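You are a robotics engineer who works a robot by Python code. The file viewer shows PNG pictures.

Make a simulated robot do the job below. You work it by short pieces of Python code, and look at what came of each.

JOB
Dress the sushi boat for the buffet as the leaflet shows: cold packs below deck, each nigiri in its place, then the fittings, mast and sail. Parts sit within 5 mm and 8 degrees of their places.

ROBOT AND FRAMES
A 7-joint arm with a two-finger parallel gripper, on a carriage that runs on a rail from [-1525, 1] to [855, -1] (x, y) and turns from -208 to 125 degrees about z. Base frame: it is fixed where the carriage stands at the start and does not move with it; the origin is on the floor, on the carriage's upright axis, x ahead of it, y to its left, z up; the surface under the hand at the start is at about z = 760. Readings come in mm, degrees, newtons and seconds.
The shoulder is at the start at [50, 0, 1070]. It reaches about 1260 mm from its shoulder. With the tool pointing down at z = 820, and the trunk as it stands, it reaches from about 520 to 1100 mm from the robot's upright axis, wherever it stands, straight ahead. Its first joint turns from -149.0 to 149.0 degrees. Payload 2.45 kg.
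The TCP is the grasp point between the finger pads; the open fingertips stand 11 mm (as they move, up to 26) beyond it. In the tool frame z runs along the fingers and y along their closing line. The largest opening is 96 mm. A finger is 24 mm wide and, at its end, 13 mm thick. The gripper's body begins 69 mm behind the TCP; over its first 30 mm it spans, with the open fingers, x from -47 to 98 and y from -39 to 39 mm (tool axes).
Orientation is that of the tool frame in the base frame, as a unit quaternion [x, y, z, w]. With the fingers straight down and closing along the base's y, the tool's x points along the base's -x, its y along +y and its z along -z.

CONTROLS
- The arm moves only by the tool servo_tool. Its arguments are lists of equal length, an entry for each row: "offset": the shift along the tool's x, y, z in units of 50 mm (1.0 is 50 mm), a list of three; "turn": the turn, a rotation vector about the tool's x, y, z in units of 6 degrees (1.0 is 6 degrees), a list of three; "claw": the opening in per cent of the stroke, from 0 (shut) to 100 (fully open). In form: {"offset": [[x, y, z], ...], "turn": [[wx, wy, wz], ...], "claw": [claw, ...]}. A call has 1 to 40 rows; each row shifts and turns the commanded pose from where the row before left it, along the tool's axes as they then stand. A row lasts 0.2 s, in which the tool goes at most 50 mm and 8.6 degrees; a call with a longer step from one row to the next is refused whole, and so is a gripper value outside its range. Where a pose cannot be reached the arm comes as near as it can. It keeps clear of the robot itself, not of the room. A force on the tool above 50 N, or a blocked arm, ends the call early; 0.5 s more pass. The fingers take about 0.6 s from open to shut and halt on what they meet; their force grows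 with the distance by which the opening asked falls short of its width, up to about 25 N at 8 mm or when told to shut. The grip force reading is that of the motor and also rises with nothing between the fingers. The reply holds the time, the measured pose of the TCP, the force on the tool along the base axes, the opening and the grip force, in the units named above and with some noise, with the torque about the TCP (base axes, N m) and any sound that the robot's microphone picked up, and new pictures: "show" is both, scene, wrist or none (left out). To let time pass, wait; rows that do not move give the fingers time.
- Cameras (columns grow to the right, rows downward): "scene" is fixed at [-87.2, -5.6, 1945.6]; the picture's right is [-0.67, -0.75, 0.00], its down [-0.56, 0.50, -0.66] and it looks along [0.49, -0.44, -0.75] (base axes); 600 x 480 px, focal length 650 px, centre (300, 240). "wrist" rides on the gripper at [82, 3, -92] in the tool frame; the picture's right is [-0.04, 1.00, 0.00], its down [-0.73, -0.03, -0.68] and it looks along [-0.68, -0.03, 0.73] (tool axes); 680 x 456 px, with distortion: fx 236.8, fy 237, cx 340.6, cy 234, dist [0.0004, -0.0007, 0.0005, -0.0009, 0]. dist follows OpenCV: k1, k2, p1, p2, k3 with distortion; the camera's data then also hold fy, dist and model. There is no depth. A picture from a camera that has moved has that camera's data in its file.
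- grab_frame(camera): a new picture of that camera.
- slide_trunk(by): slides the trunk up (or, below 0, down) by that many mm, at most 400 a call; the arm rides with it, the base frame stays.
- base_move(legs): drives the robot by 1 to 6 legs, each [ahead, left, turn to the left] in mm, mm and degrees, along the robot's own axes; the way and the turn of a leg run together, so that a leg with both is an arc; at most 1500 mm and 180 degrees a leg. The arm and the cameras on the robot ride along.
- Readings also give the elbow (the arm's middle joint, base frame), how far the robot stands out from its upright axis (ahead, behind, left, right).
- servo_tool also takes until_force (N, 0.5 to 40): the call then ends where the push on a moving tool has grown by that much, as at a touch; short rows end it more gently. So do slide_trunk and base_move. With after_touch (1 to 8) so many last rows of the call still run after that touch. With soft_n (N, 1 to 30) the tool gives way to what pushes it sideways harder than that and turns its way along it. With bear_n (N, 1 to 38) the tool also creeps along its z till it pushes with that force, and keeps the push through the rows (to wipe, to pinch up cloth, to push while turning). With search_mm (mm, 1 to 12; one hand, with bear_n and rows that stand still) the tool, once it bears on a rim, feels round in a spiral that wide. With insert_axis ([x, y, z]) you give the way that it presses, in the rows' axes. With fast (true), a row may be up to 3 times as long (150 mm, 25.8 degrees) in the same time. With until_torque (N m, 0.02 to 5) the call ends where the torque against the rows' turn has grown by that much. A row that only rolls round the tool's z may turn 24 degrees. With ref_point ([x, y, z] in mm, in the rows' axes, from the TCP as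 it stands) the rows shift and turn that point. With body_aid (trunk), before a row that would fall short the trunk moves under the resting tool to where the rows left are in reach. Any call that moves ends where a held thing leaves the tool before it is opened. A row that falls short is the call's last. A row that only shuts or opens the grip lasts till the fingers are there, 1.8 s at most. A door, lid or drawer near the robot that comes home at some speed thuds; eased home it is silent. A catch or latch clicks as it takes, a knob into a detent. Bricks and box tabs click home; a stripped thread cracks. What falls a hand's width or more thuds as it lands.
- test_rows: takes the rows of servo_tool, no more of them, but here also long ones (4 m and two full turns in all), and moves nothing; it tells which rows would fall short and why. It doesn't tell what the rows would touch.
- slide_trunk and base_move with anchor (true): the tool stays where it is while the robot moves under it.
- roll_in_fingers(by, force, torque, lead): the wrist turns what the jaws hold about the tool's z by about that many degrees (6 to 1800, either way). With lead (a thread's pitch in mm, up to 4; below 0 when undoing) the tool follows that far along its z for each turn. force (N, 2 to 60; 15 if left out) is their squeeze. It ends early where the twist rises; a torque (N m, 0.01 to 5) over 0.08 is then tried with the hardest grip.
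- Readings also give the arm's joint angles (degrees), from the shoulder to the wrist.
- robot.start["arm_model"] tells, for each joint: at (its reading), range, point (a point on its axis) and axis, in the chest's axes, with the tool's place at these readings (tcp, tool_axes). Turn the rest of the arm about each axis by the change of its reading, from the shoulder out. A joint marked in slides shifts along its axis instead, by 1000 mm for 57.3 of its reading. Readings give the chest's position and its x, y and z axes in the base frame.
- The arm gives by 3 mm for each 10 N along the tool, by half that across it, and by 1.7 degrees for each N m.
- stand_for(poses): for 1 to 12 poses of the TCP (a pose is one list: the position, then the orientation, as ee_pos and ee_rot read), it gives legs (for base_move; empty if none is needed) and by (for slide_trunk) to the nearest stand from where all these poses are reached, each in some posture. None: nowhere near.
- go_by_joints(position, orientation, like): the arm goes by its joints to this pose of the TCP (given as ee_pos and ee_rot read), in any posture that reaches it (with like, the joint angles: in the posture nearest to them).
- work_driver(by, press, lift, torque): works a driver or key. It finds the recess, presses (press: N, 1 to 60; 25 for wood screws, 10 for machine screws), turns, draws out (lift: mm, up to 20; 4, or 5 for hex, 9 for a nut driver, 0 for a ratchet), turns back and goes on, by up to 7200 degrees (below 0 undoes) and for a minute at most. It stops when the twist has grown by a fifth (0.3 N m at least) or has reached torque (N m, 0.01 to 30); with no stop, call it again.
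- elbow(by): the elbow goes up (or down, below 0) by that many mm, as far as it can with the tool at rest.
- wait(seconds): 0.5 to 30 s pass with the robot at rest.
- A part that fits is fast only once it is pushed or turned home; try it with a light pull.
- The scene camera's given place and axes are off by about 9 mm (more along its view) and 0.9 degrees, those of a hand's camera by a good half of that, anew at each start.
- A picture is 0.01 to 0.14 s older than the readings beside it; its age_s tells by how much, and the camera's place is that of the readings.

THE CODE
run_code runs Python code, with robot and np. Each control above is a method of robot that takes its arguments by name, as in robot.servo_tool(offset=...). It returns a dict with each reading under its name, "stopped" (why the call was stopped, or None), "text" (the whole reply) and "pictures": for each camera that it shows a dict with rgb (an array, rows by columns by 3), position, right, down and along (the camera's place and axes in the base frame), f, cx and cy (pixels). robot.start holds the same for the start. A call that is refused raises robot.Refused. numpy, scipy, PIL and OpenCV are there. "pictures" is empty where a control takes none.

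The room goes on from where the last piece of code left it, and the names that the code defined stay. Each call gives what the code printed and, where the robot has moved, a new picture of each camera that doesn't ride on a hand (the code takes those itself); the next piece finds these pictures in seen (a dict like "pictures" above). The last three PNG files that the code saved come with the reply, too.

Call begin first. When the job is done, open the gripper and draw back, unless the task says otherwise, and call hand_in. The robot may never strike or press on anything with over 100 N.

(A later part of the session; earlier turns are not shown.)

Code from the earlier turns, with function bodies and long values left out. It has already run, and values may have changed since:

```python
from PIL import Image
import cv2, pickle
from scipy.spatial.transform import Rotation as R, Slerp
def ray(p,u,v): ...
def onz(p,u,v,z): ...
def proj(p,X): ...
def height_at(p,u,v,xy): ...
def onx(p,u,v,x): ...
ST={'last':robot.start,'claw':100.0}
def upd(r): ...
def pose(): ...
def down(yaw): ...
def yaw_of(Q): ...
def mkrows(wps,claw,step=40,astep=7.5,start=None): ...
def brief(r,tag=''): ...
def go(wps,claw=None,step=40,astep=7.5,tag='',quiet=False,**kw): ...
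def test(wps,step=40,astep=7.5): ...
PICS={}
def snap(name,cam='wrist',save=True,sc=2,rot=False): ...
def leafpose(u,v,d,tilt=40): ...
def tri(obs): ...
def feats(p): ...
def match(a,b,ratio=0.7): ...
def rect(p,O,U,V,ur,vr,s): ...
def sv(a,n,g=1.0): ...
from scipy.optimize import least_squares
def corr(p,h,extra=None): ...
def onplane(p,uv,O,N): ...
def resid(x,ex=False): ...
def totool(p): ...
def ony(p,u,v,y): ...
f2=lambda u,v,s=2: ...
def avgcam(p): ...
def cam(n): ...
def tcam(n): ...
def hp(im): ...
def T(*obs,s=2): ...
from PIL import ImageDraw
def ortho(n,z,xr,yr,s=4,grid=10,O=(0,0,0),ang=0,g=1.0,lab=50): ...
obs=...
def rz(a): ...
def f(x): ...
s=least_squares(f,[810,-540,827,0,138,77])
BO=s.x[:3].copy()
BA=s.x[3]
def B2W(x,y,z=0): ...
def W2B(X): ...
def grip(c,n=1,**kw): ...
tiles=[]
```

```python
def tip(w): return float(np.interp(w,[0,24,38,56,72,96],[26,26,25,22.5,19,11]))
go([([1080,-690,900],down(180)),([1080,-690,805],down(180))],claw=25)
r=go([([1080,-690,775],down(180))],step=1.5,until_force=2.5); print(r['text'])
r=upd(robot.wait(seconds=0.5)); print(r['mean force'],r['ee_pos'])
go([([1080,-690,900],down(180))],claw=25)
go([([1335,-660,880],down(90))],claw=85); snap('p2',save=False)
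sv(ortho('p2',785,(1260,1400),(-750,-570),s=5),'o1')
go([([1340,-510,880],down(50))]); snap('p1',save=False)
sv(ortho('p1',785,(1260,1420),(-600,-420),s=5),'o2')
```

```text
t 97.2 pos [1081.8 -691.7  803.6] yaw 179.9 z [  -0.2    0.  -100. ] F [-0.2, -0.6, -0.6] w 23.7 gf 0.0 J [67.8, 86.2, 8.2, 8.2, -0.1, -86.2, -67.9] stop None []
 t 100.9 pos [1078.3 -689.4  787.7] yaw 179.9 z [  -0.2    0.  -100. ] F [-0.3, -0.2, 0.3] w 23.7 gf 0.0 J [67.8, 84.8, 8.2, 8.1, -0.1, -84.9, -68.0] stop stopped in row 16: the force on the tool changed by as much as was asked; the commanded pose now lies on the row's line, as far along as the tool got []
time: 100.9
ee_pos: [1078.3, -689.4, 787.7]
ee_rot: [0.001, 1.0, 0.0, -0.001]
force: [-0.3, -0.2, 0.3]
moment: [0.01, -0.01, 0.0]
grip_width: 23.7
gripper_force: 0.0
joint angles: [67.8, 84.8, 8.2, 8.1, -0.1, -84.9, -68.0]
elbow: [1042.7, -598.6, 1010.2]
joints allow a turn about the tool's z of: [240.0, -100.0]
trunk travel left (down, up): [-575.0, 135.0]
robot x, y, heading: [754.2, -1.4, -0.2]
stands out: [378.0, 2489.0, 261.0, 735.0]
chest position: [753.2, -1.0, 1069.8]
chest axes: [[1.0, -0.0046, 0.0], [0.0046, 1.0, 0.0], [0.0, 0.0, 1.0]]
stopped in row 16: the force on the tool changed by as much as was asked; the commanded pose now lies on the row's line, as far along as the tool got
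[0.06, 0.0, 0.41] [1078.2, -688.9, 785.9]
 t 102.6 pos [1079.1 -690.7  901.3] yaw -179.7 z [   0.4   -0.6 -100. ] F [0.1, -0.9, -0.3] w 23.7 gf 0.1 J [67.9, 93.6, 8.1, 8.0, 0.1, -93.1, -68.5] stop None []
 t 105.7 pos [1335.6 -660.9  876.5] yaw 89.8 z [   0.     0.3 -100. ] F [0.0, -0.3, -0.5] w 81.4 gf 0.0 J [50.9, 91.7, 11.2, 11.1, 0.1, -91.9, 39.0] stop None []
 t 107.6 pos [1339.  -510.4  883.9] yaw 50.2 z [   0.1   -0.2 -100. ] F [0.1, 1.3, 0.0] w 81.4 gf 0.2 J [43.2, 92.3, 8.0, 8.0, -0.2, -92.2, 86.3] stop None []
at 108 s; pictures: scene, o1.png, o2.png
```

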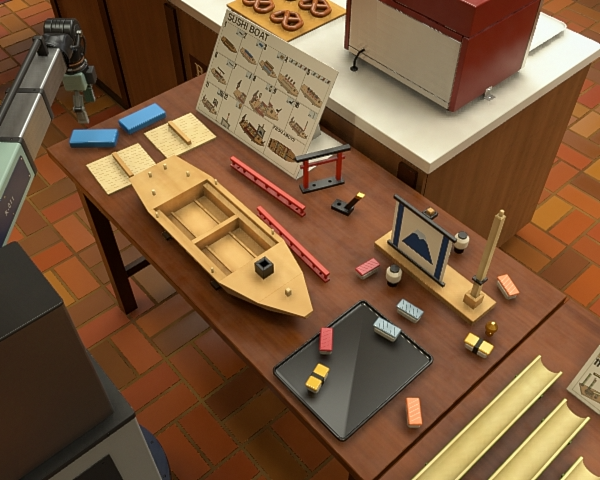

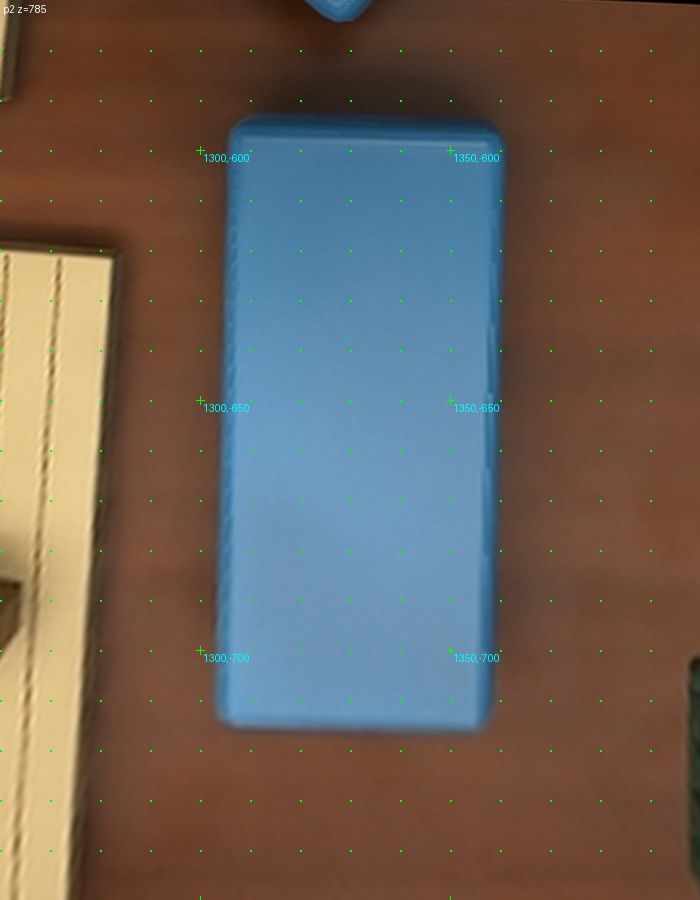

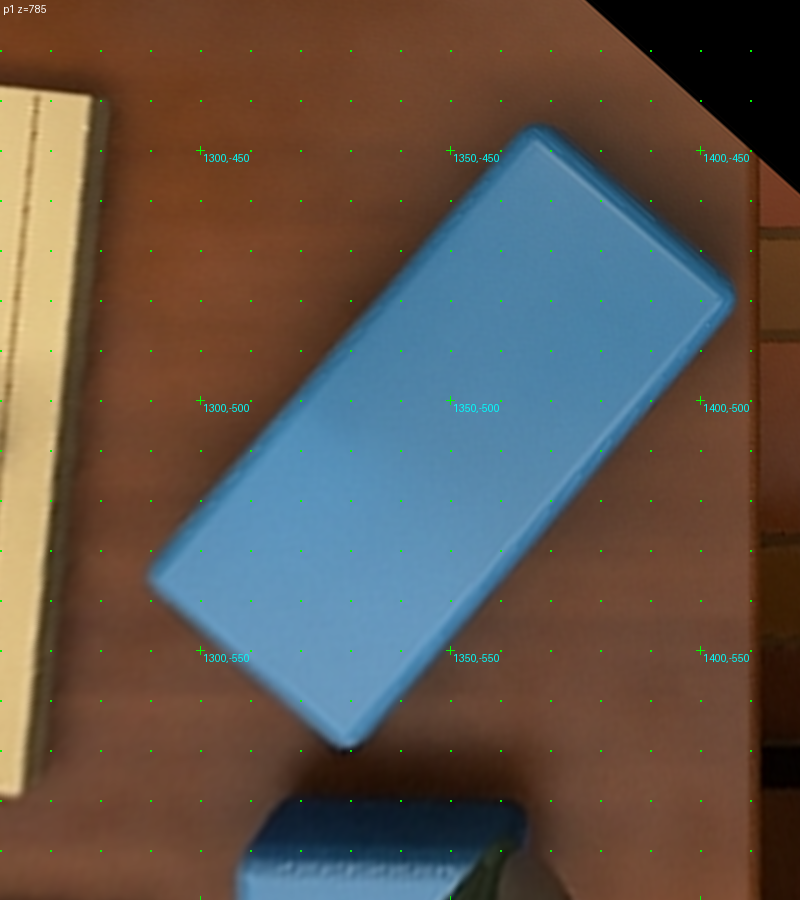

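```python
def shiftpx(a,b):
    a=cv2.cvtColor(a['rgb'],cv2.COLOR_RGB2GRAY)[:185,150:530].astype(np.float32); b=cv2.cvtColor(b['rgb'],cv2.COLOR_RGB2GRAY)[:185,150:530].astype(np.float32)
    Wm=np.eye(2,3,dtype=np.float32); cc,Wm=cv2.findTransformECC(a,b,Wm,cv2.MOTION_TRANSLATION,(3,100,1e-6)); return np.round(Wm[:,2],2).tolist()
ref=snap('t0',save=False); p0,Q0=pose()
def raw(offs,turns=None):
    r=upd(robot.servo_tool(offset=(np.array(offs)/50).tolist(),turn=[[0,0,0]]*len(offs),claw=[ST['claw']]*len(offs),show='wrist')); return r
for o in [[0,1,0],[0,1,0],[0,1,0],[0,-1,0],[0,-1,0],[0,-1,0],[1,0,0],[1,0,0],[-1,0,0],[-1,0,0]]:
    r=raw([o]); print(o,Q0.inv().apply(pose()[0]-p0),shiftpx(ref,r['pictures']['wrist']))
for i in range(5):
    r=raw([[0,0,-40],[0,0,-40]]); r=raw([[0,0,40],[0,0,40]]); print('big',Q0.inv().apply(pose()[0]-p0),np.round(np.degrees((Q0.inv()*pose()[1]).as_rotvec()),2).tolist(),shiftpx(ref,r['pictures']['wrist']))
```

```text
[0, 1, 0] [0.5 0.3 0.2] [-0.05000000074505806, 0.8299999833106995]
[0, 1, 0] [0.5 0.6 0. ] [-0.3100000023841858, 0.7200000286102295]
[0, 1, 0] [ 0.9  2.5 -0.2] [-1.309999942779541, 0.7599999904632568]
[0, -1, 0] [ 0.8  2.4 -0.1] [-1.7799999713897705, 0.7599999904632568]
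[0, -1, 0] [ 0.9  2.4 -0.1] [-1.309999942779541, 0.7300000190734863]
[0, -1, 0] [ 1.  -0.5 -0.1] [0.1899999976158142, 0.6399999856948853]
[1, 0, 0] [ 2.3 -0.8  0.1] [0.800000011920929, 1.6799999475479126]
[1, 0, 0] [ 2.5 -0.8  0.1] [0.8199999928474426, 1.7200000286102295]
[-1, 0, 0] [0.7 0.2 1.1] [0.7300000190734863, 2.8499999046325684]
[-1, 0, 0] [-0.   0.1  0.8] [0.6499999761581421, 1.8700000047683716]
big [ 1.9  1.5 -1.7] [0.1, 0.05, -0.1] [-0.7599999904632568, 1.2899999618530273]
big [2.8 0.4 2.6] [-0.05, 0.1, -0.1] [0.6299999952316284, 2.3299999237060547]
big [2.8 1.6 2.5] [0.1, 0.05, -0.1] [-0.03999999910593033, 1.7899999618530273]
big [ 1.4 -0.   0.8] [-0.05, 0.1, -0.1] [0.41999998688697815, 1.0199999809265137]
big [ 2.1  1.4 -2. ] [-0.05, 0.1, -0.1] [0.28999999165534973, 1.3899999856948853]
at 122 s; pictures: scene
```

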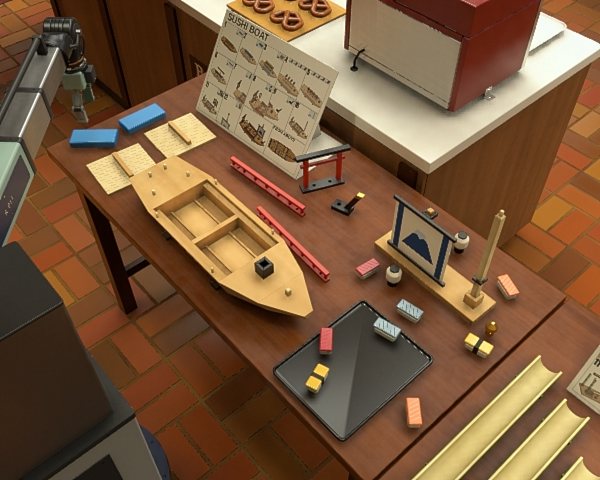

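```python
ST['cmd']=(p0+Q0.apply([1.5,0.8,0.5]),Q0)
def sync(): ST['cmd']=pose()
def go(wps,claw=None,step=40,astep=7.5,tag='',quiet=False,blend=0.15,**kw):
    if claw is None: claw=ST['claw']
    ps,Qs=ST['cmd']; off,tu,cl=mkrows(wps,claw,step,astep,start=(ps,Qs)); ST['claw']=claw
    Qe=Qs
    for w in wps: Qe=Qe if w[1] is None else w[1]
    pe=np.array(wps[-1][0],float)
    for i in range(0,len(off),40):
        r=upd(robot.servo_tool(offset=off[i:i+40],turn=tu[i:i+40],claw=cl[i:i+40],**kw))
        if r['stopped']: break
    pm,Qm=pose()
    if r['stopped']:
        if len(wps)==1 and np.linalg.norm(pe-ps)>0.1 and 'row\'s line' in r['stopped']:
            d=(pe-ps)/np.linalg.norm(pe-ps); ST['cmd']=(ps+d*((pm-ps)@d),Qe)
        else: sync()
    else:
        if np.linalg.norm(pm-pe)>6: print('  !! off by',pm-pe)
        b=blend if np.linalg.norm(pe-ps)>25 else 0
        ST['cmd']=(pe+b*(pm-pe),R.from_rotvec(b*(Qm*Qe.inv()).as_rotvec())*Qe)
    if not quiet or r['stopped']: brief(r,tag)
    return r
def rel(d,rot=None,**kw):
    p,Q=ST['cmd']; return go([(p+np.array(d,float),Q if rot is None else rot*Q)],**kw)
def meas():
    c=cam(snap('_m',save=False)); return c['tcp'],c['Q']
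def settle(p,Q,tol=0.7,atol=0.25,n=5,zt=None,verbose=True):
    for i in range(n+1):
        pm,Qm=meas(); e=np.array(p,float)-pm; a=(Q*Qm.inv()).as_rotvec()
        if (np.linalg.norm(e[:2])<tol and abs(e[2])<(zt or 1.2) and np.degrees(np.linalg.norm(a))<atol) or i==n: break
        rel(e*0.85,R.from_rotvec(a*0.85),quiet=True,step=10)
    if verbose: print('settled',i,pm,'err',e,np.round(np.degrees(a),2).tolist())
    return pm,Qm
def moveto(p,Q,**kw):
    go([(p,Q)],quiet=True); return settle(p,Q,**kw)
def base(dx):
    r=upd(robot.base_move(legs=[[dx,0,0]])); sync(); brief(r,'base %s'%r['robot x, y, heading']); return r
# pack 1 corners in ortho px (s=5, origin 1260,-420)
c1=np.array([[538,122],[738,297],[345,753],[143,577]])/5.; c1=np.c_[1260+c1[:,0],-420-c1[:,1]]
P1=c1.mean(0); a1=np.degrees(np.arctan2(*((c1[0]+c1[1]-c1[2]-c1[3])[::-1]))); print(P1,a1,np.linalg.norm(c1[0]-c1[3]),np.linalg.norm(c1[0]-c1[1]))
print(test([([*P1,860],down(a1))]))
moveto([*P1,835],down(a1)); snap('p1b')
sv(np.hstack([ortho('p1b',z,(-80,80),(-50,50),s=5,O=P1,ang=a1) for z in (782,785)]),'o1')
```

```text
[1348.2 -507.5] 49.14073420530845 120.50726119201282 53.150729063673246
every row is in reach
settled 5 [1348.3 -507.9  834.6] err [-0.1  0.4  0.4] [-0.18, -0.17, 0.12]
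at 126 s; pictures: scene, p1b.png, o1.png
```

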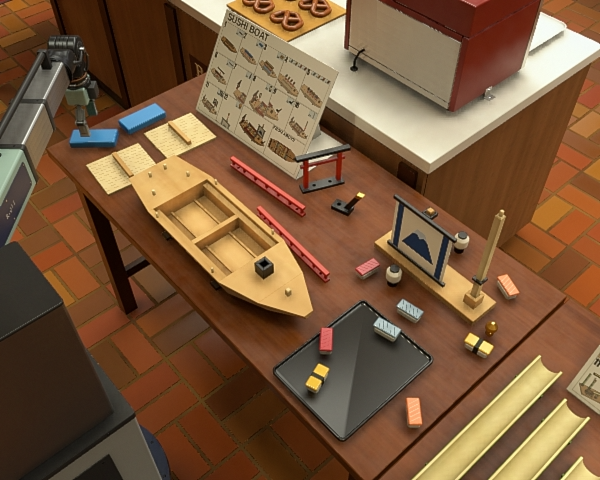

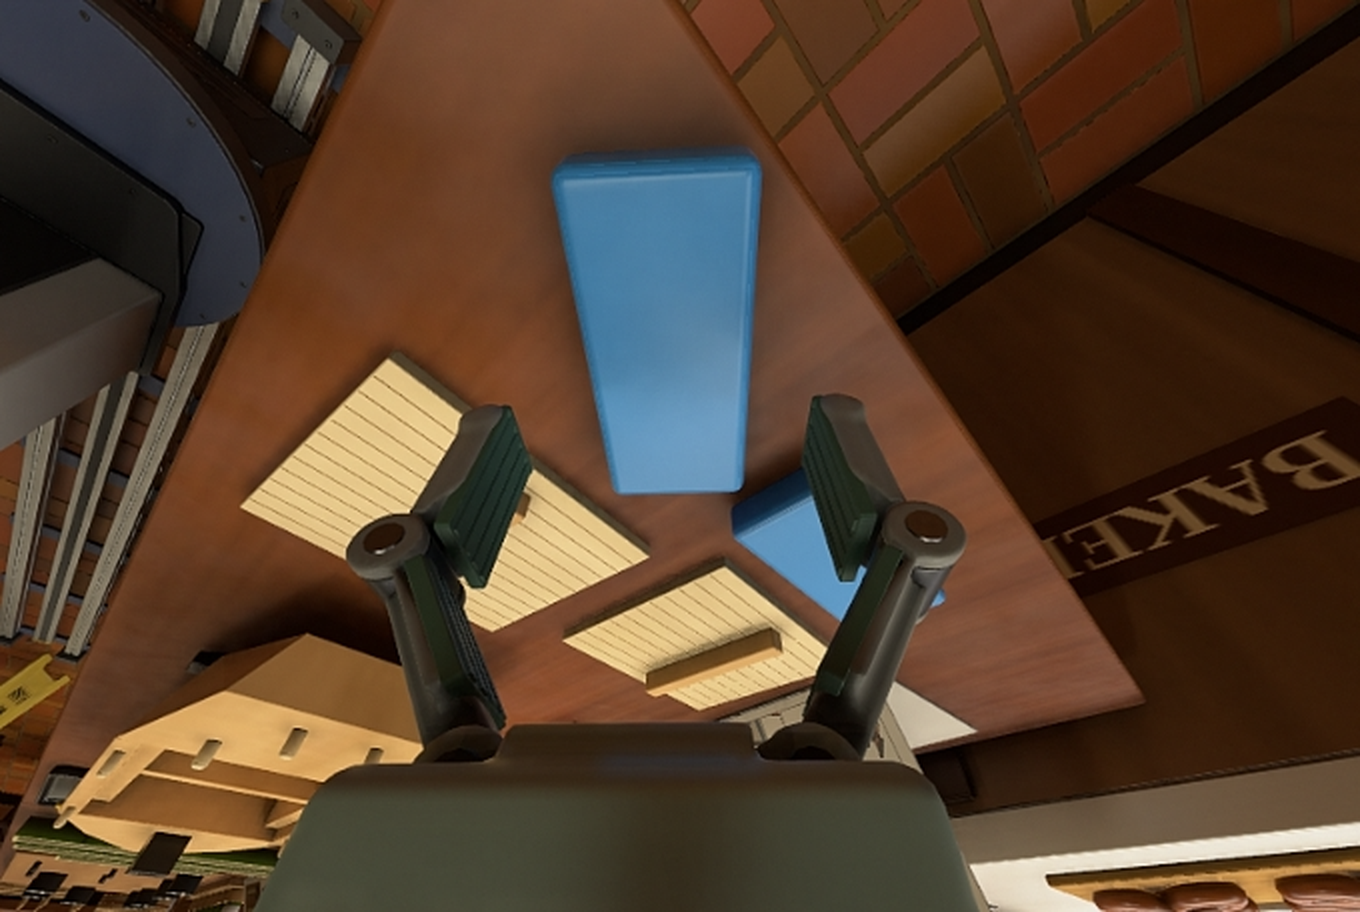

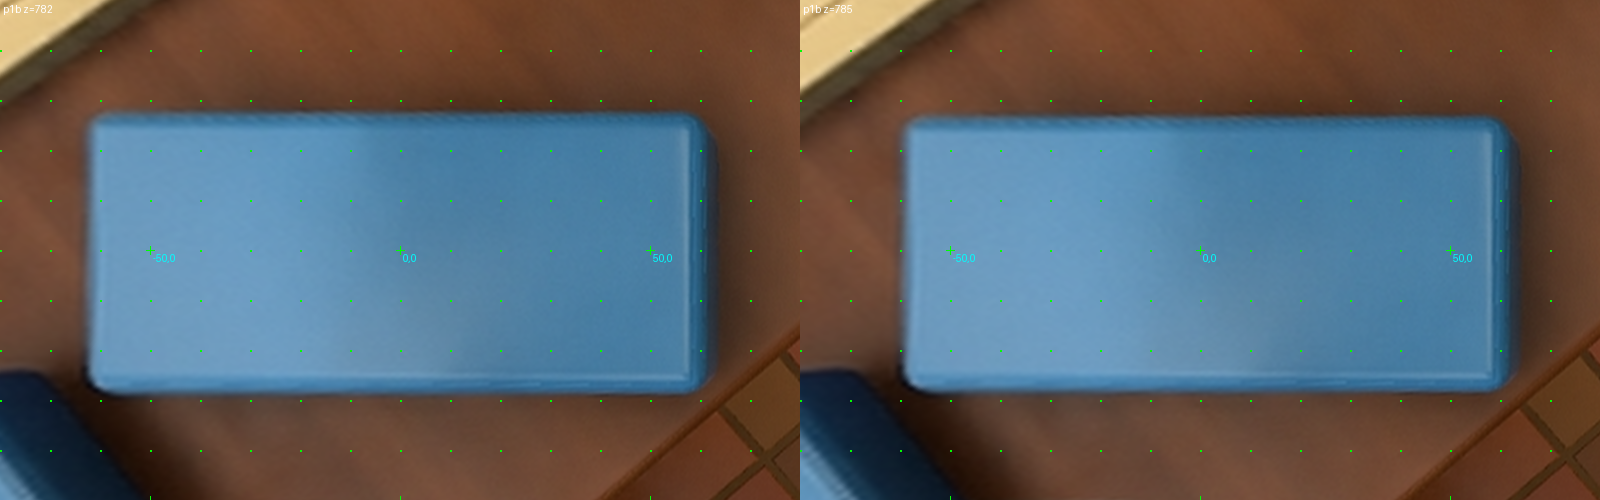

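```python
def settle(p,Q,tol=0.7,atol=0.4,n=5,zt=1.2,verbose=True):
    for i in range(n+1):
        pm,Qm=meas(); e=np.array(p,float)-pm; a=(Q*Qm.inv()).as_rotvec()
        if (np.linalg.norm(e[:2])<tol and abs(e[2])<zt and np.degrees(np.linalg.norm(a))<atol) or i==n: break
        rel(e*0.85,R.from_rotvec(a*0.6),quiet=True,step=10)
    if verbose: print('settled',i,pm,'err',e,np.round(np.degrees(a),2).tolist())
    return pm,Qm
def tortho(n,zt,xr,yr,s=5,grid=10,g=1.0,lab=50):
    # view in the tool frame: picture right = tool x, up = -tool y (as seen from above)
    im=rect(tcam(n),[0,0,zt],[1,0,0],[0,-1,0],xr,yr,s)
    im=Image.fromarray(np.clip(im*float(g),0,255).astype(np.uint8)); d=ImageDraw.Draw(im)
    for x in np.arange(np.ceil(xr[0]/grid)*grid,xr[1],grid):
        for y in np.arange(np.ceil(yr[0]/grid)*grid,yr[1],grid):
            u=(x-xr[0])*s; v=(yr[1]-y)*s
            if x%lab==0 and y%lab==0: d.line([u-4,v,u+4,v],fill=(0,255,0)); d.line([u,v-4,u,v+4],fill=(0,255,0)); d.text((u+3,v+2),'%d,%d'%(x,y),fill=(0,255,255))
            else: d.rectangle([u,v,u+1,v+1],fill=(0,255,0))
    d.text((3,3),'%s tool z=%g'%(n,zt),fill=(255,255,255))
    return np.array(im)
def force(t=0.6):
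    r=upd(robot.wait(seconds=t)); return np.array(r['mean force'])
Pc=np.r_[P1,0]+rz(a1).apply([0.7,-0.6,0])
go([([*Pc[:2],793],down(a1+0.2))],step=10,claw=80,until_force=6); settle([*Pc[:2],793],down(a1+0.2))
r=grip(45); brief(r,'grip'); r=grip(0); brief(r,'grip'); G=meas(); print(G[0])
rel([0,0,30],step=10); print(force())
go([([*Pc[:2],920],None)],step=25,quiet=True)
go([(B2W(-72,0,75),down(BA))],step=30); settle(B2W(-72,0,70),down(BA)); snap('h1')
sv(tortho('h1',G[0][2]-784,(-80,80),(-50,50)),'o1')
```

```text
t 128.4 pos [1348.4 -507.3  793.1] yaw 48.9 z [  -0.4    0.5 -100. ] F [0.3, 0.1, -0.3] w 76.5 gf 0.1 J [42.6, 85.4, 8.3, 8.2, 0.0, -85.7, 88.1] stop None []
settled 3 [1349.7 -507.5  793.8] err [-0.6  0.2 -0.8] [0.17, 0.19, -0.15]
grip t 130.5 pos [1350.6 -507.5  793.8] yaw 49.0 z [  -0.1    0.2 -100. ] F [0.1, -0.6, 0.6] w 57.8 gf 25.0 J [42.6, 85.4, 8.3, 8.2, 0.0, -85.6, 88.1] stop None []
grip t 130.9 pos [1350.6 -507.6  793.8] yaw 49.0 z [  -0.1    0.2 -100. ] F [0.2, 0.5, 1.9] w 57.8 gf 25.0 J [42.6, 85.4, 8.3, 8.2, 0.0, -85.6, 88.1] stop None []
[1349.7 -508.1  793.7]
 t 132.0 pos [1349.7 -508.3  823.2] yaw 49.0 z [  -0.1    0.2 -100. ] F [-0.9, 0.2, -1.3] w 57.8 gf 24.7 J [42.6, 87.7, 8.2, 8.1, 0.0, -87.8, 88.0] stop None []
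[-0.3 -0.2 -1.6]
 t 138.8 pos [ 735.3 -534.1  904.3] yaw -0.5 z [   0.2    0.2 -100. ] F [0.4, -0.2, -1.4] w 57.8 gf 25.0 J [96.9, 95.5, 2.3, 2.3, 0.1, -95.7, 83.3] stop None []
settled 5 [ 736.  -533.6  900.8] err [ 1.  -0.1 -0.1] [0.08, -0.03, -0.11]
at 142 s; pictures: scene, h1.png, o1.png
```

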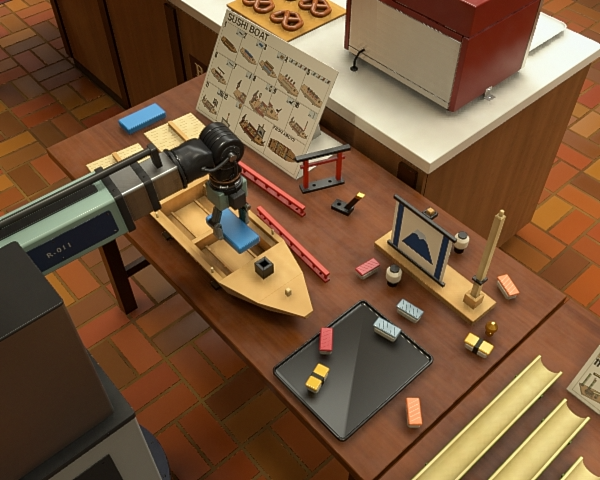

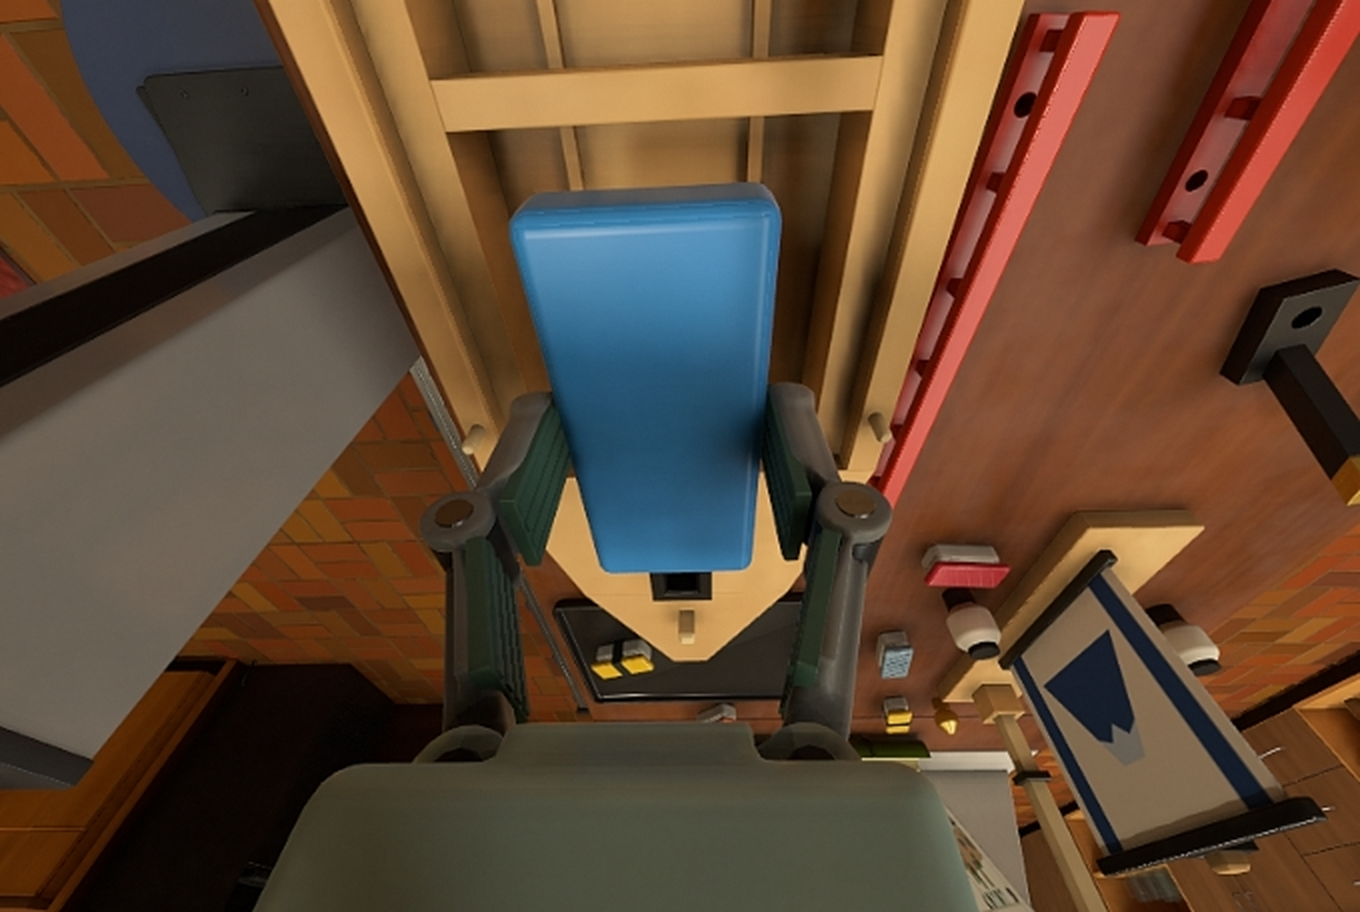

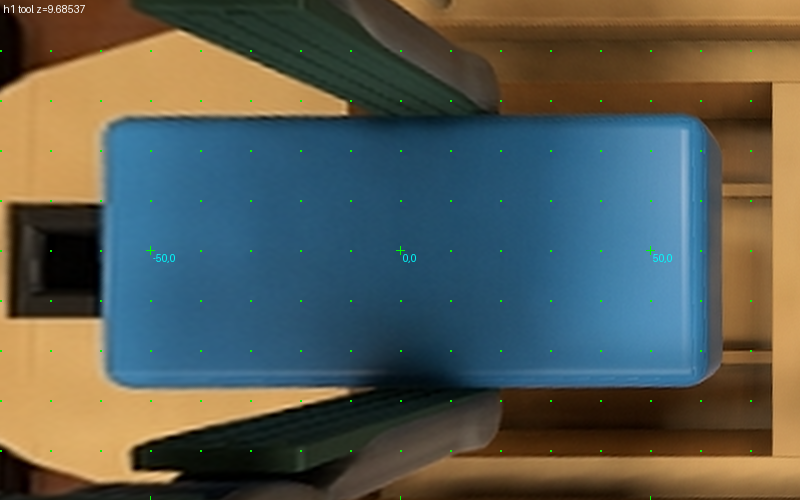

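```python
def hullmask(n,fn,seed,up=4):
    im=cv2.resize(PICS[n]['rgb'],None,fx=up,fy=up,interpolation=cv2.INTER_CUBIC).astype(np.float32)
    m=fn(im).astype(np.uint8); m=cv2.morphologyEx(m,cv2.MORPH_OPEN,np.ones((5,5)))
    nl,lab=cv2.connectedComponents(m); l=lab[int(seed[1]*up),int(seed[0]*up)]; assert l>0
    pts=np.argwhere(lab==l)[:,::-1].astype(np.float32)
    return (cv2.convexHull(pts)[:,0]+0.5)/up-0.5
TH=np.radians(np.arange(0,360,5)); DIRS=np.c_[np.cos(TH),np.sin(TH)]
sph=np.random.RandomState(0).randn(400,3); sph/=np.linalg.norm(sph,axis=1)[:,None]
def rbox(L,W,H,r):
    cs=np.array([[a*(L/2-r),b*(W/2-r),r+c*(H-2*r)] for a in(-1,1) for b in(-1,1) for c in(0,1)])
    return (cs[:,None]+r*sph[None]).reshape(-1,3)
isblue=lambda im:(im[...,2]-im[...,0])>0
Gq=G
def packres(x,ret=False):
    out=[]
    pts=rbox(x[3],x[4],x[5],x[6])
    for n in ['p1','p1b','d6x','a2','d5']:
        if n not in HUL: continue
        q=proj(cam(n),rz(x[2]).apply(pts)+[x[0],x[1],760]); out.append((q@DIRS.T).max(0)-(HUL[n]@DIRS.T).max(0))
    w=rz(x[9]).apply(pts)+[x[7],x[8],0]; w=np.c_[w[:,0],-w[:,1],G[0][2]-760-w[:,2]]
    q=proj(tcam('h1'),w); out.append((q@DIRS.T).max(0)-(HUL['h1']@DIRS.T).max(0))
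    return np.concatenate(out)
HUL={n:hullmask(n,isblue,proj(cam(n),[*P1,780])) for n in ['p1','p1b','d5']}; HUL['h1']=hullmask('h1',isblue,(325,180))
s=least_squares(packres,[*P1,a1,124,57,20,3,0,0,0],loss='soft_l1',diff_step=None,x_scale=1); print(np.round(s.x,2).tolist(),s.fun.reshape(-1,72).std(1)*10)
PK=s.x.copy()
sv(np.hstack([ortho('d13',789.5,(-150,20),(-60,60),s=5,O=BO,ang=BA),ortho('d9',789.5,(-150,20),(-60,60),s=5,O=BO,ang=BA)]),'o1')
```

```text
[1346.75, -509.48, 49.4, 126.23, 59.76, 23.44, 6.62, -3.27, 0.34, 0.35] [ 4.8  4.4 60.7 89.5]
at 142 s; pictures: o1.png
```

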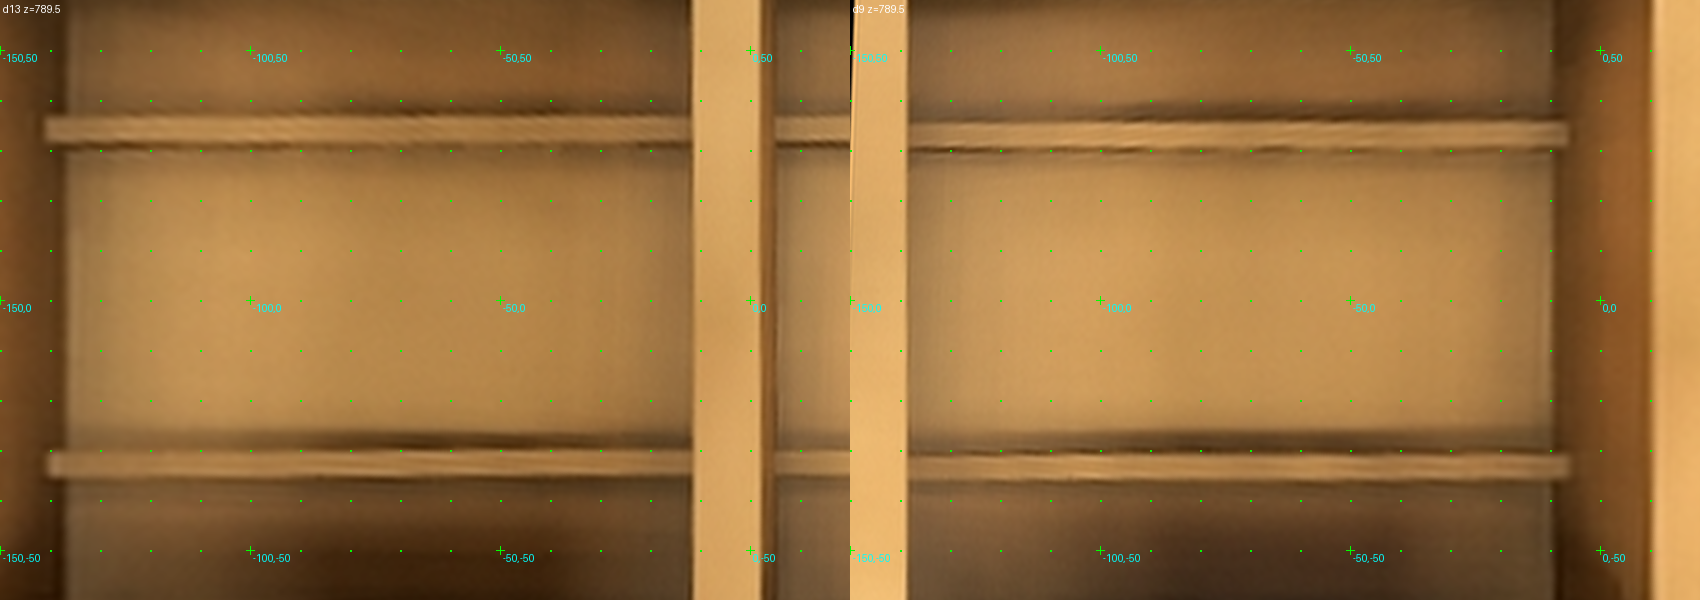

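```python
isblue=lambda im:((im[...,2]-im[...,0])>0.17*(im[...,2]+im[...,0]))&(im[...,2]>im[...,1])&(im[...,2]>25)
HUL={n:hullmask(n,isblue,proj(cam(n),[*P1,780])) for n in ['p1','p1b','a2']}; HUL['h1']=hullmask('h1',isblue,(325,180))
s=least_squares(packres,[*P1,a1,124,57,20,3,0,0,0],loss='soft_l1'); print(np.round(s.x,2).tolist(),s.fun.reshape(-1,72).std(1)*10)
PK=s.x.copy()
```

```text
[1346.92, -509.36, 49.55, 123.71, 58.29, 21.46, 4.51, -3.62, 0.57, 0.04] [ 5.1  7.5  8.9 10.8]
at 142 s; pictures: none, as the robot has not moved
```

```python
def lower(z,f=3,step=2,tag='touch'):
    p,Q=ST['cmd']; r=go([([p[0],p[1],z],Q)],step=step,until_force=f,tag=tag,quiet=True)
    F=force(0.5); pm,_=meas(); print('  lower ->',pm,'F',F,'stopped' if r['stopped'] else 'free'); return r
go([(B2W(-69.1,0,42),down(BA))],step=10,until_force=4,quiet=True); settle(B2W(-69.1,0,42),down(BA))
lower(830,step=4); settle(B2W(-69.1,0,-1),down(BA),tol=0.6)
lower(810); snap('h2')
```

```text
settled 1 [ 740.1 -533.9  872.7] err [-0.2  0.1  0. ] [0.05, -0.03, -0.04]
  lower -> [ 739.6 -533.2  828.3] F [-0.1 -0.5 -1.8] free
settled 5 [ 738.9 -533.1  830.3] err [ 1.  -0.7 -0.5] [-0.38, 0.27, -0.06]
touch t 151.8 pos [ 741.7 -533.7  815.7] yaw -0.6 z [   0.6    0.6 -100. ] F [0.2, 0.4, -1.2] w 57.8 gf 25.0 J [96.6, 86.1, 2.3, 2.3, 0.2, -86.5, 83.7] stop stopped in row 10: the force on the tool changed by as much as was asked; the commanded pose now lies on the row's line, as far along as the tool got []
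  lower -> [ 740.6 -533.8  816.4] F [-0.1  0.1 -1.5] stopped
at 152 s; pictures: scene, h2.png
```

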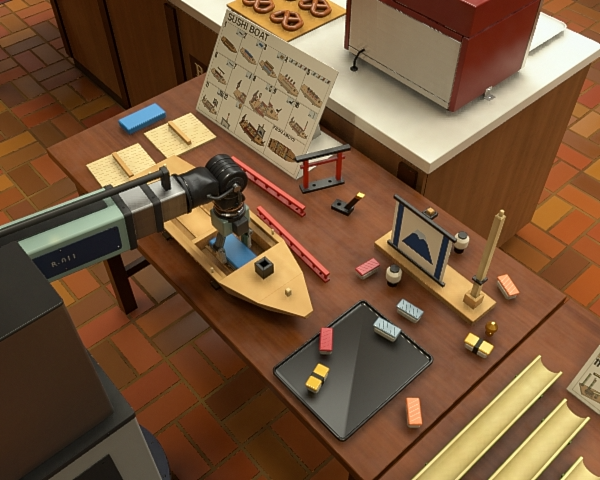

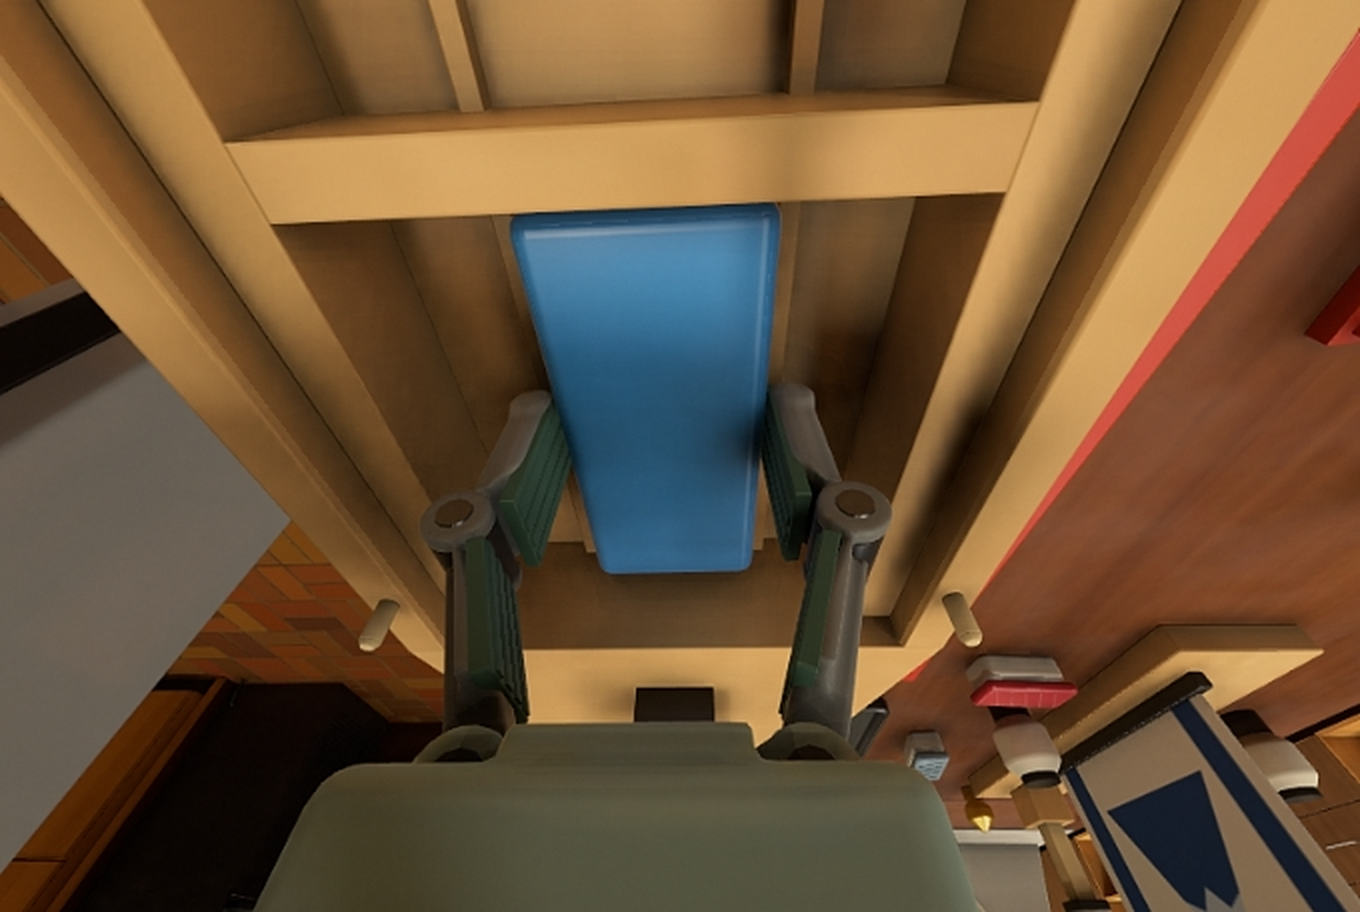

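```python
rel([0,0,-1],quiet=True); print(force())
r=grip(71,2); brief(r)
rel([0,0,100],step=15,until_force=6); snap('h3',save=False)
sv(ortho('h3',801,(-160,20),(-90,90),s=5,O=BO,ang=BA),'o1')
def fitpack(ns_,guess,z0=760):
    H={n:hullmask(n,isblue,proj(cam(n),[*guess[:2],z0+20])) for n in ns_}; pts=rbox(123.7,58.2,21.4,4.5)
    f=lambda x:np.concatenate([(proj(cam(n),rz(x[2]).apply(pts)+[x[0],x[1],z0])@DIRS.T).max(0)-(H[n]@DIRS.T).max(0) for n in ns_])
    s=least_squares(f,guess,loss='soft_l1'); print(np.round(s.x,2).tolist(),s.fun.std()); return s.x
P2=fitpack(['p2','d6'],[1332,-657,88])
go([([1000,-560,930],down(40)),([*P2[:2],900],down(P2[2])),([*P2[:2],840],down(P2[2]))],claw=80); snap('p2b',save=False)
P2=fitpack(['p2b'],P2)
```

```text
[ 0.3  0.1 -0.5]
 t 154.0 pos [ 739.  -534.5  815.9] yaw -0.7 z [   0.2    0.6 -100. ] F [0.8, 0.4, 0.7] w 68.3 gf 0.0 J [96.6, 86.0, 2.3, 2.3, 0.1, -86.3, 83.7] stop None []
 t 158.7 pos [ 738.9 -534.1  914.8] yaw -0.7 z [   0.2    0.6 -100. ] F [-0.1, -0.4, 0.4] w 68.3 gf 0.1 J [96.7, 96.5, 2.4, 2.3, 0.1, -96.9, 83.7] stop None []
[1331.99, -657.89, 88.93] 0.9729251376754409
 t 162.9 pos [1331.  -660.   842.1] yaw 89.1 z [   0.4    0.7 -100. ] F [0.5, -0.1, -0.1] w 76.5 gf 0.1 J [51.1, 89.2, 11.0, 11.0, 0.3, -89.3, 39.6] stop None []
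[1331.68, -657.58, 88.72] 0.39375397685916913
at 163 s; pictures: scene, o1.png
```

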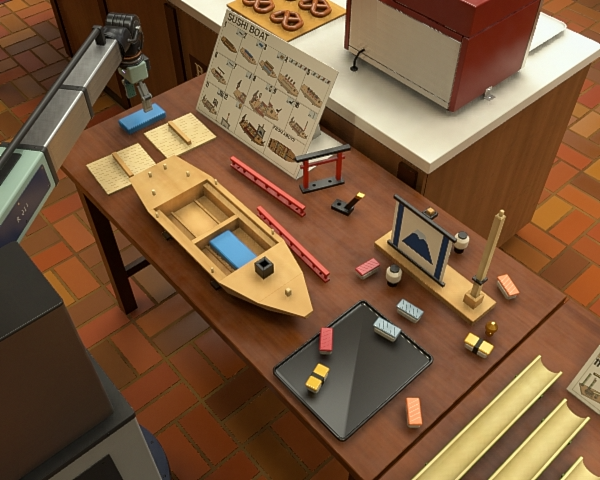

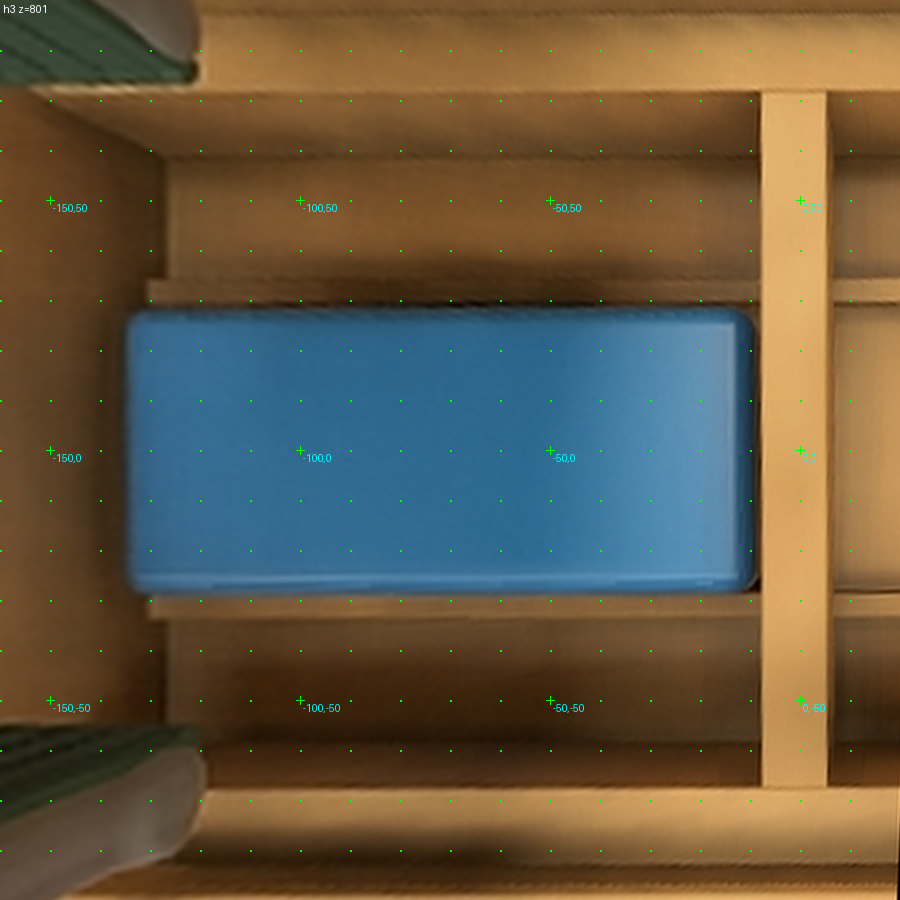

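```python
settle([*P2[:2],835],down(P2[2]))
go([([*P2[:2],793],down(P2[2]))],step=10,claw=75,until_force=6,quiet=True); settle([*P2[:2],793],down(P2[2]),n=3,tol=1)
r=grip(45); r=grip(0); brief(r,'grip'); G=meas(); print(G[0])
rel([0,0,30],step=10,quiet=True); print(force())
go([([*P2[:2],920],None)],step=25,quiet=True)
go([(B2W(72.5,0,75),down(BA))],step=30); snap('h4',save=False)
H=hullmask('h4',isblue,(325,180)); pts=rbox(123.7,58.2,21.4,4.5)
def f(x):
    w=rz(x[2]).apply(pts)+[x[0],x[1],0]; w=np.c_[w[:,0],-w[:,1],G[0][2]-760-w[:,2]]
    return (proj(tcam('h4'),w)@DIRS.T).max(0)-(H@DIRS.T).max(0)
s=least_squares(f,[0,0,0],loss='soft_l1'); print(s.x,s.fun.std()); ox=s.x[0]
go([(B2W(72.5-ox,0,42),down(BA))],step=10,until_force=4,quiet=True); settle(B2W(72.5-ox,0,42),down(BA))
r=lower(830,step=4)
if not r['stopped']:
    settle(B2W(72.5-ox,0,-1),down(BA),tol=0.7,n=3)
    lower(810)
snap('h5')
```

```text
settled 3 [1331.2 -657.8  835.3] err [ 0.4  0.2 -0.3] [0.11, -0.15, 0.17]
settled 3 [1331.3 -657.2  792.5] err [ 0.4 -0.4  0.5] [0.11, -0.21, 0.08]
grip t 169.9 pos [1331.  -657.9  792.7] yaw 88.7 z [  -0.1   -0.1 -100. ] F [0.1, -0.2, 0.9] w 58.0 gf 24.9 J [50.9, 85.9, 11.0, 11.0, -0.1, -85.8, 40.3] stop None []
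[1331.2 -657.2  792.9]
[ 0.6 -0.  -1.5]
 t 176.9 pos [ 880.7 -534.9  905.2] yaw -0.5 z [   0.6   -0.  -100. ] F [-0.1, 0.2, -1.6] w 58.0 gf 24.9 J [81.6, 95.6, 2.4, 2.4, 0.4, -95.6, 98.6] stop None []
[-1.5  0.4  0.2] 1.9767515202512005
settled 1 [ 883.2 -534.9  873.2] err [-0.2 -0.4 -0.5] [-0.03, -0.18, 0.25]
  lower -> [ 881.8 -535.6  829.7] F [-0.1  0.2 -1.4] free
settled 1 [ 883.5 -535.3  830. ] err [-0.5 -0.1 -0.3] [-0.0, -0.11, 0.16]
touch t 185.9 pos [ 882.7 -535.   813.4] yaw -0.8 z [  -0.2    0.  -100. ] F [-0.5, 0.4, 0.7] w 58.0 gf 24.8 J [81.2, 85.9, 2.3, 2.3, -0.1, -86.0, 99.4] stop stopped in row 11: the force on the tool changed by as much as was asked; the commanded pose now lies on the row's line, as far along as the tool got []
  lower -> [ 882.9 -534.4  814.5] F [ 0.4 -0.1  0.4] stopped
at 186 s; pictures: scene, h5.png
```

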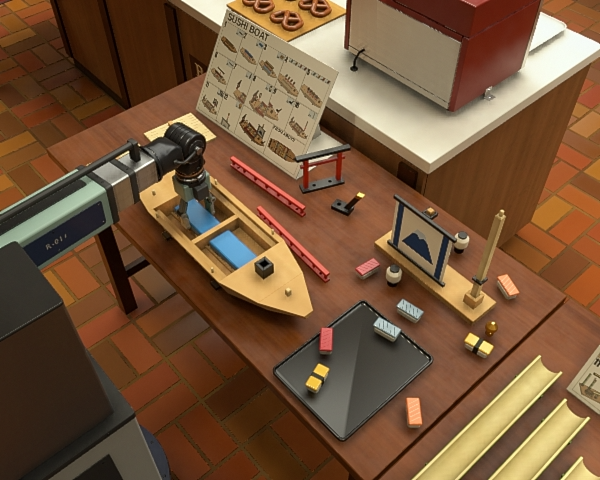

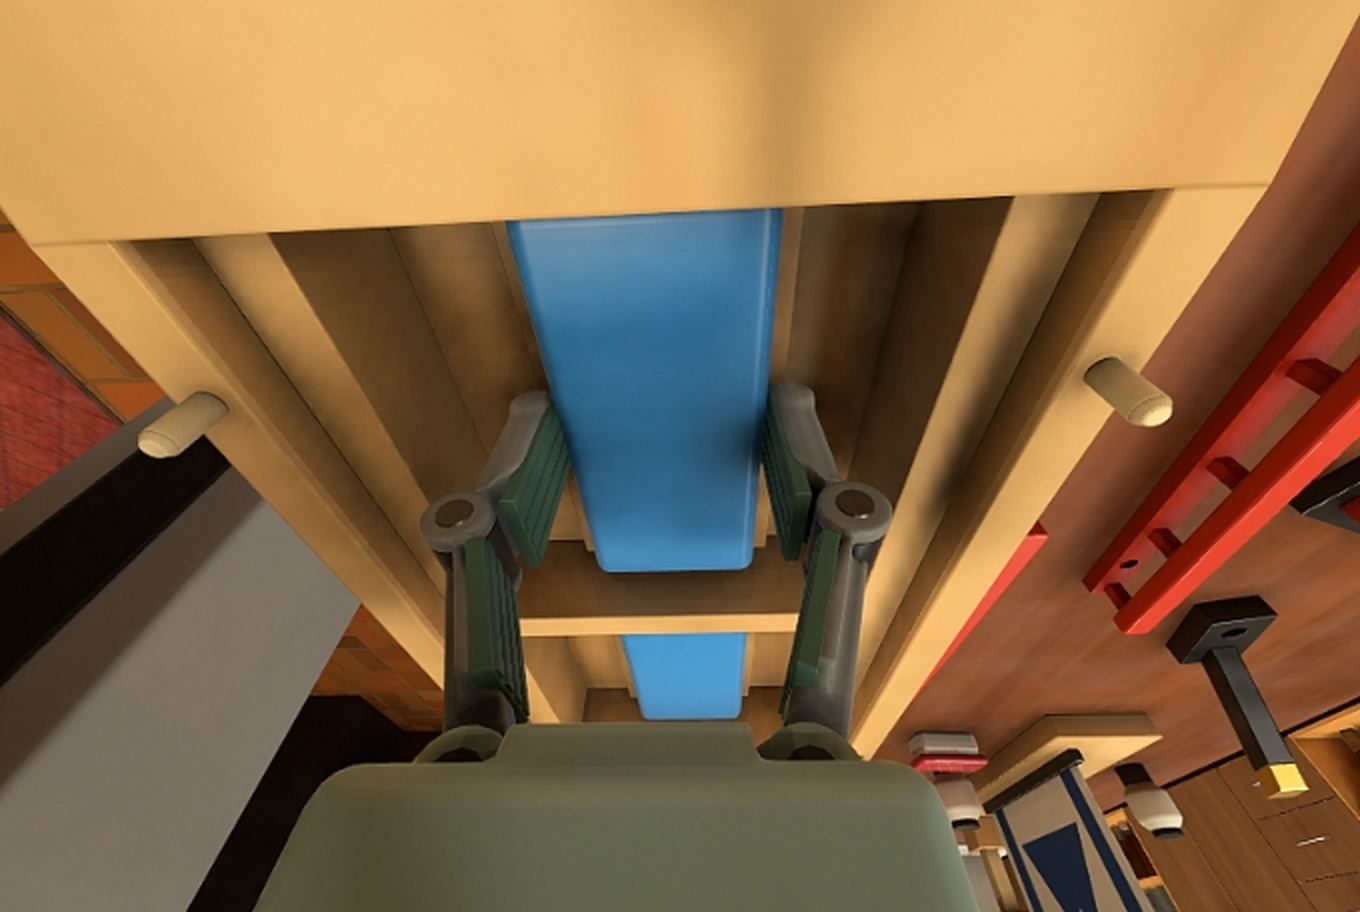

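```python
r=grip(71,2)
rel([0,0,110],step=15,until_force=6,quiet=True); snap('h6',save=False)
grip(100)
go([(B2W(0,0,120),down(BA))],quiet=True); snap('b1',save=False)
go([(B2W(60,0,120),down(BA))],quiet=True); snap('b2',save=False)
sv(ortho('h6',801,(-20,160),(-90,90),s=4,O=BO,ang=BA),'o1')
go([([1190,-510,900],down(-6))],quiet=True); snap('m1a',save=False)
go([([1190,-510,850],down(-6))],quiet=True); snap('m1b')
go([([1190,-510,880],down(84))],quiet=True); snap('m1c')
```

```text
at 202 s; pictures: scene, o1.png, m1b.png, m1c.png
```

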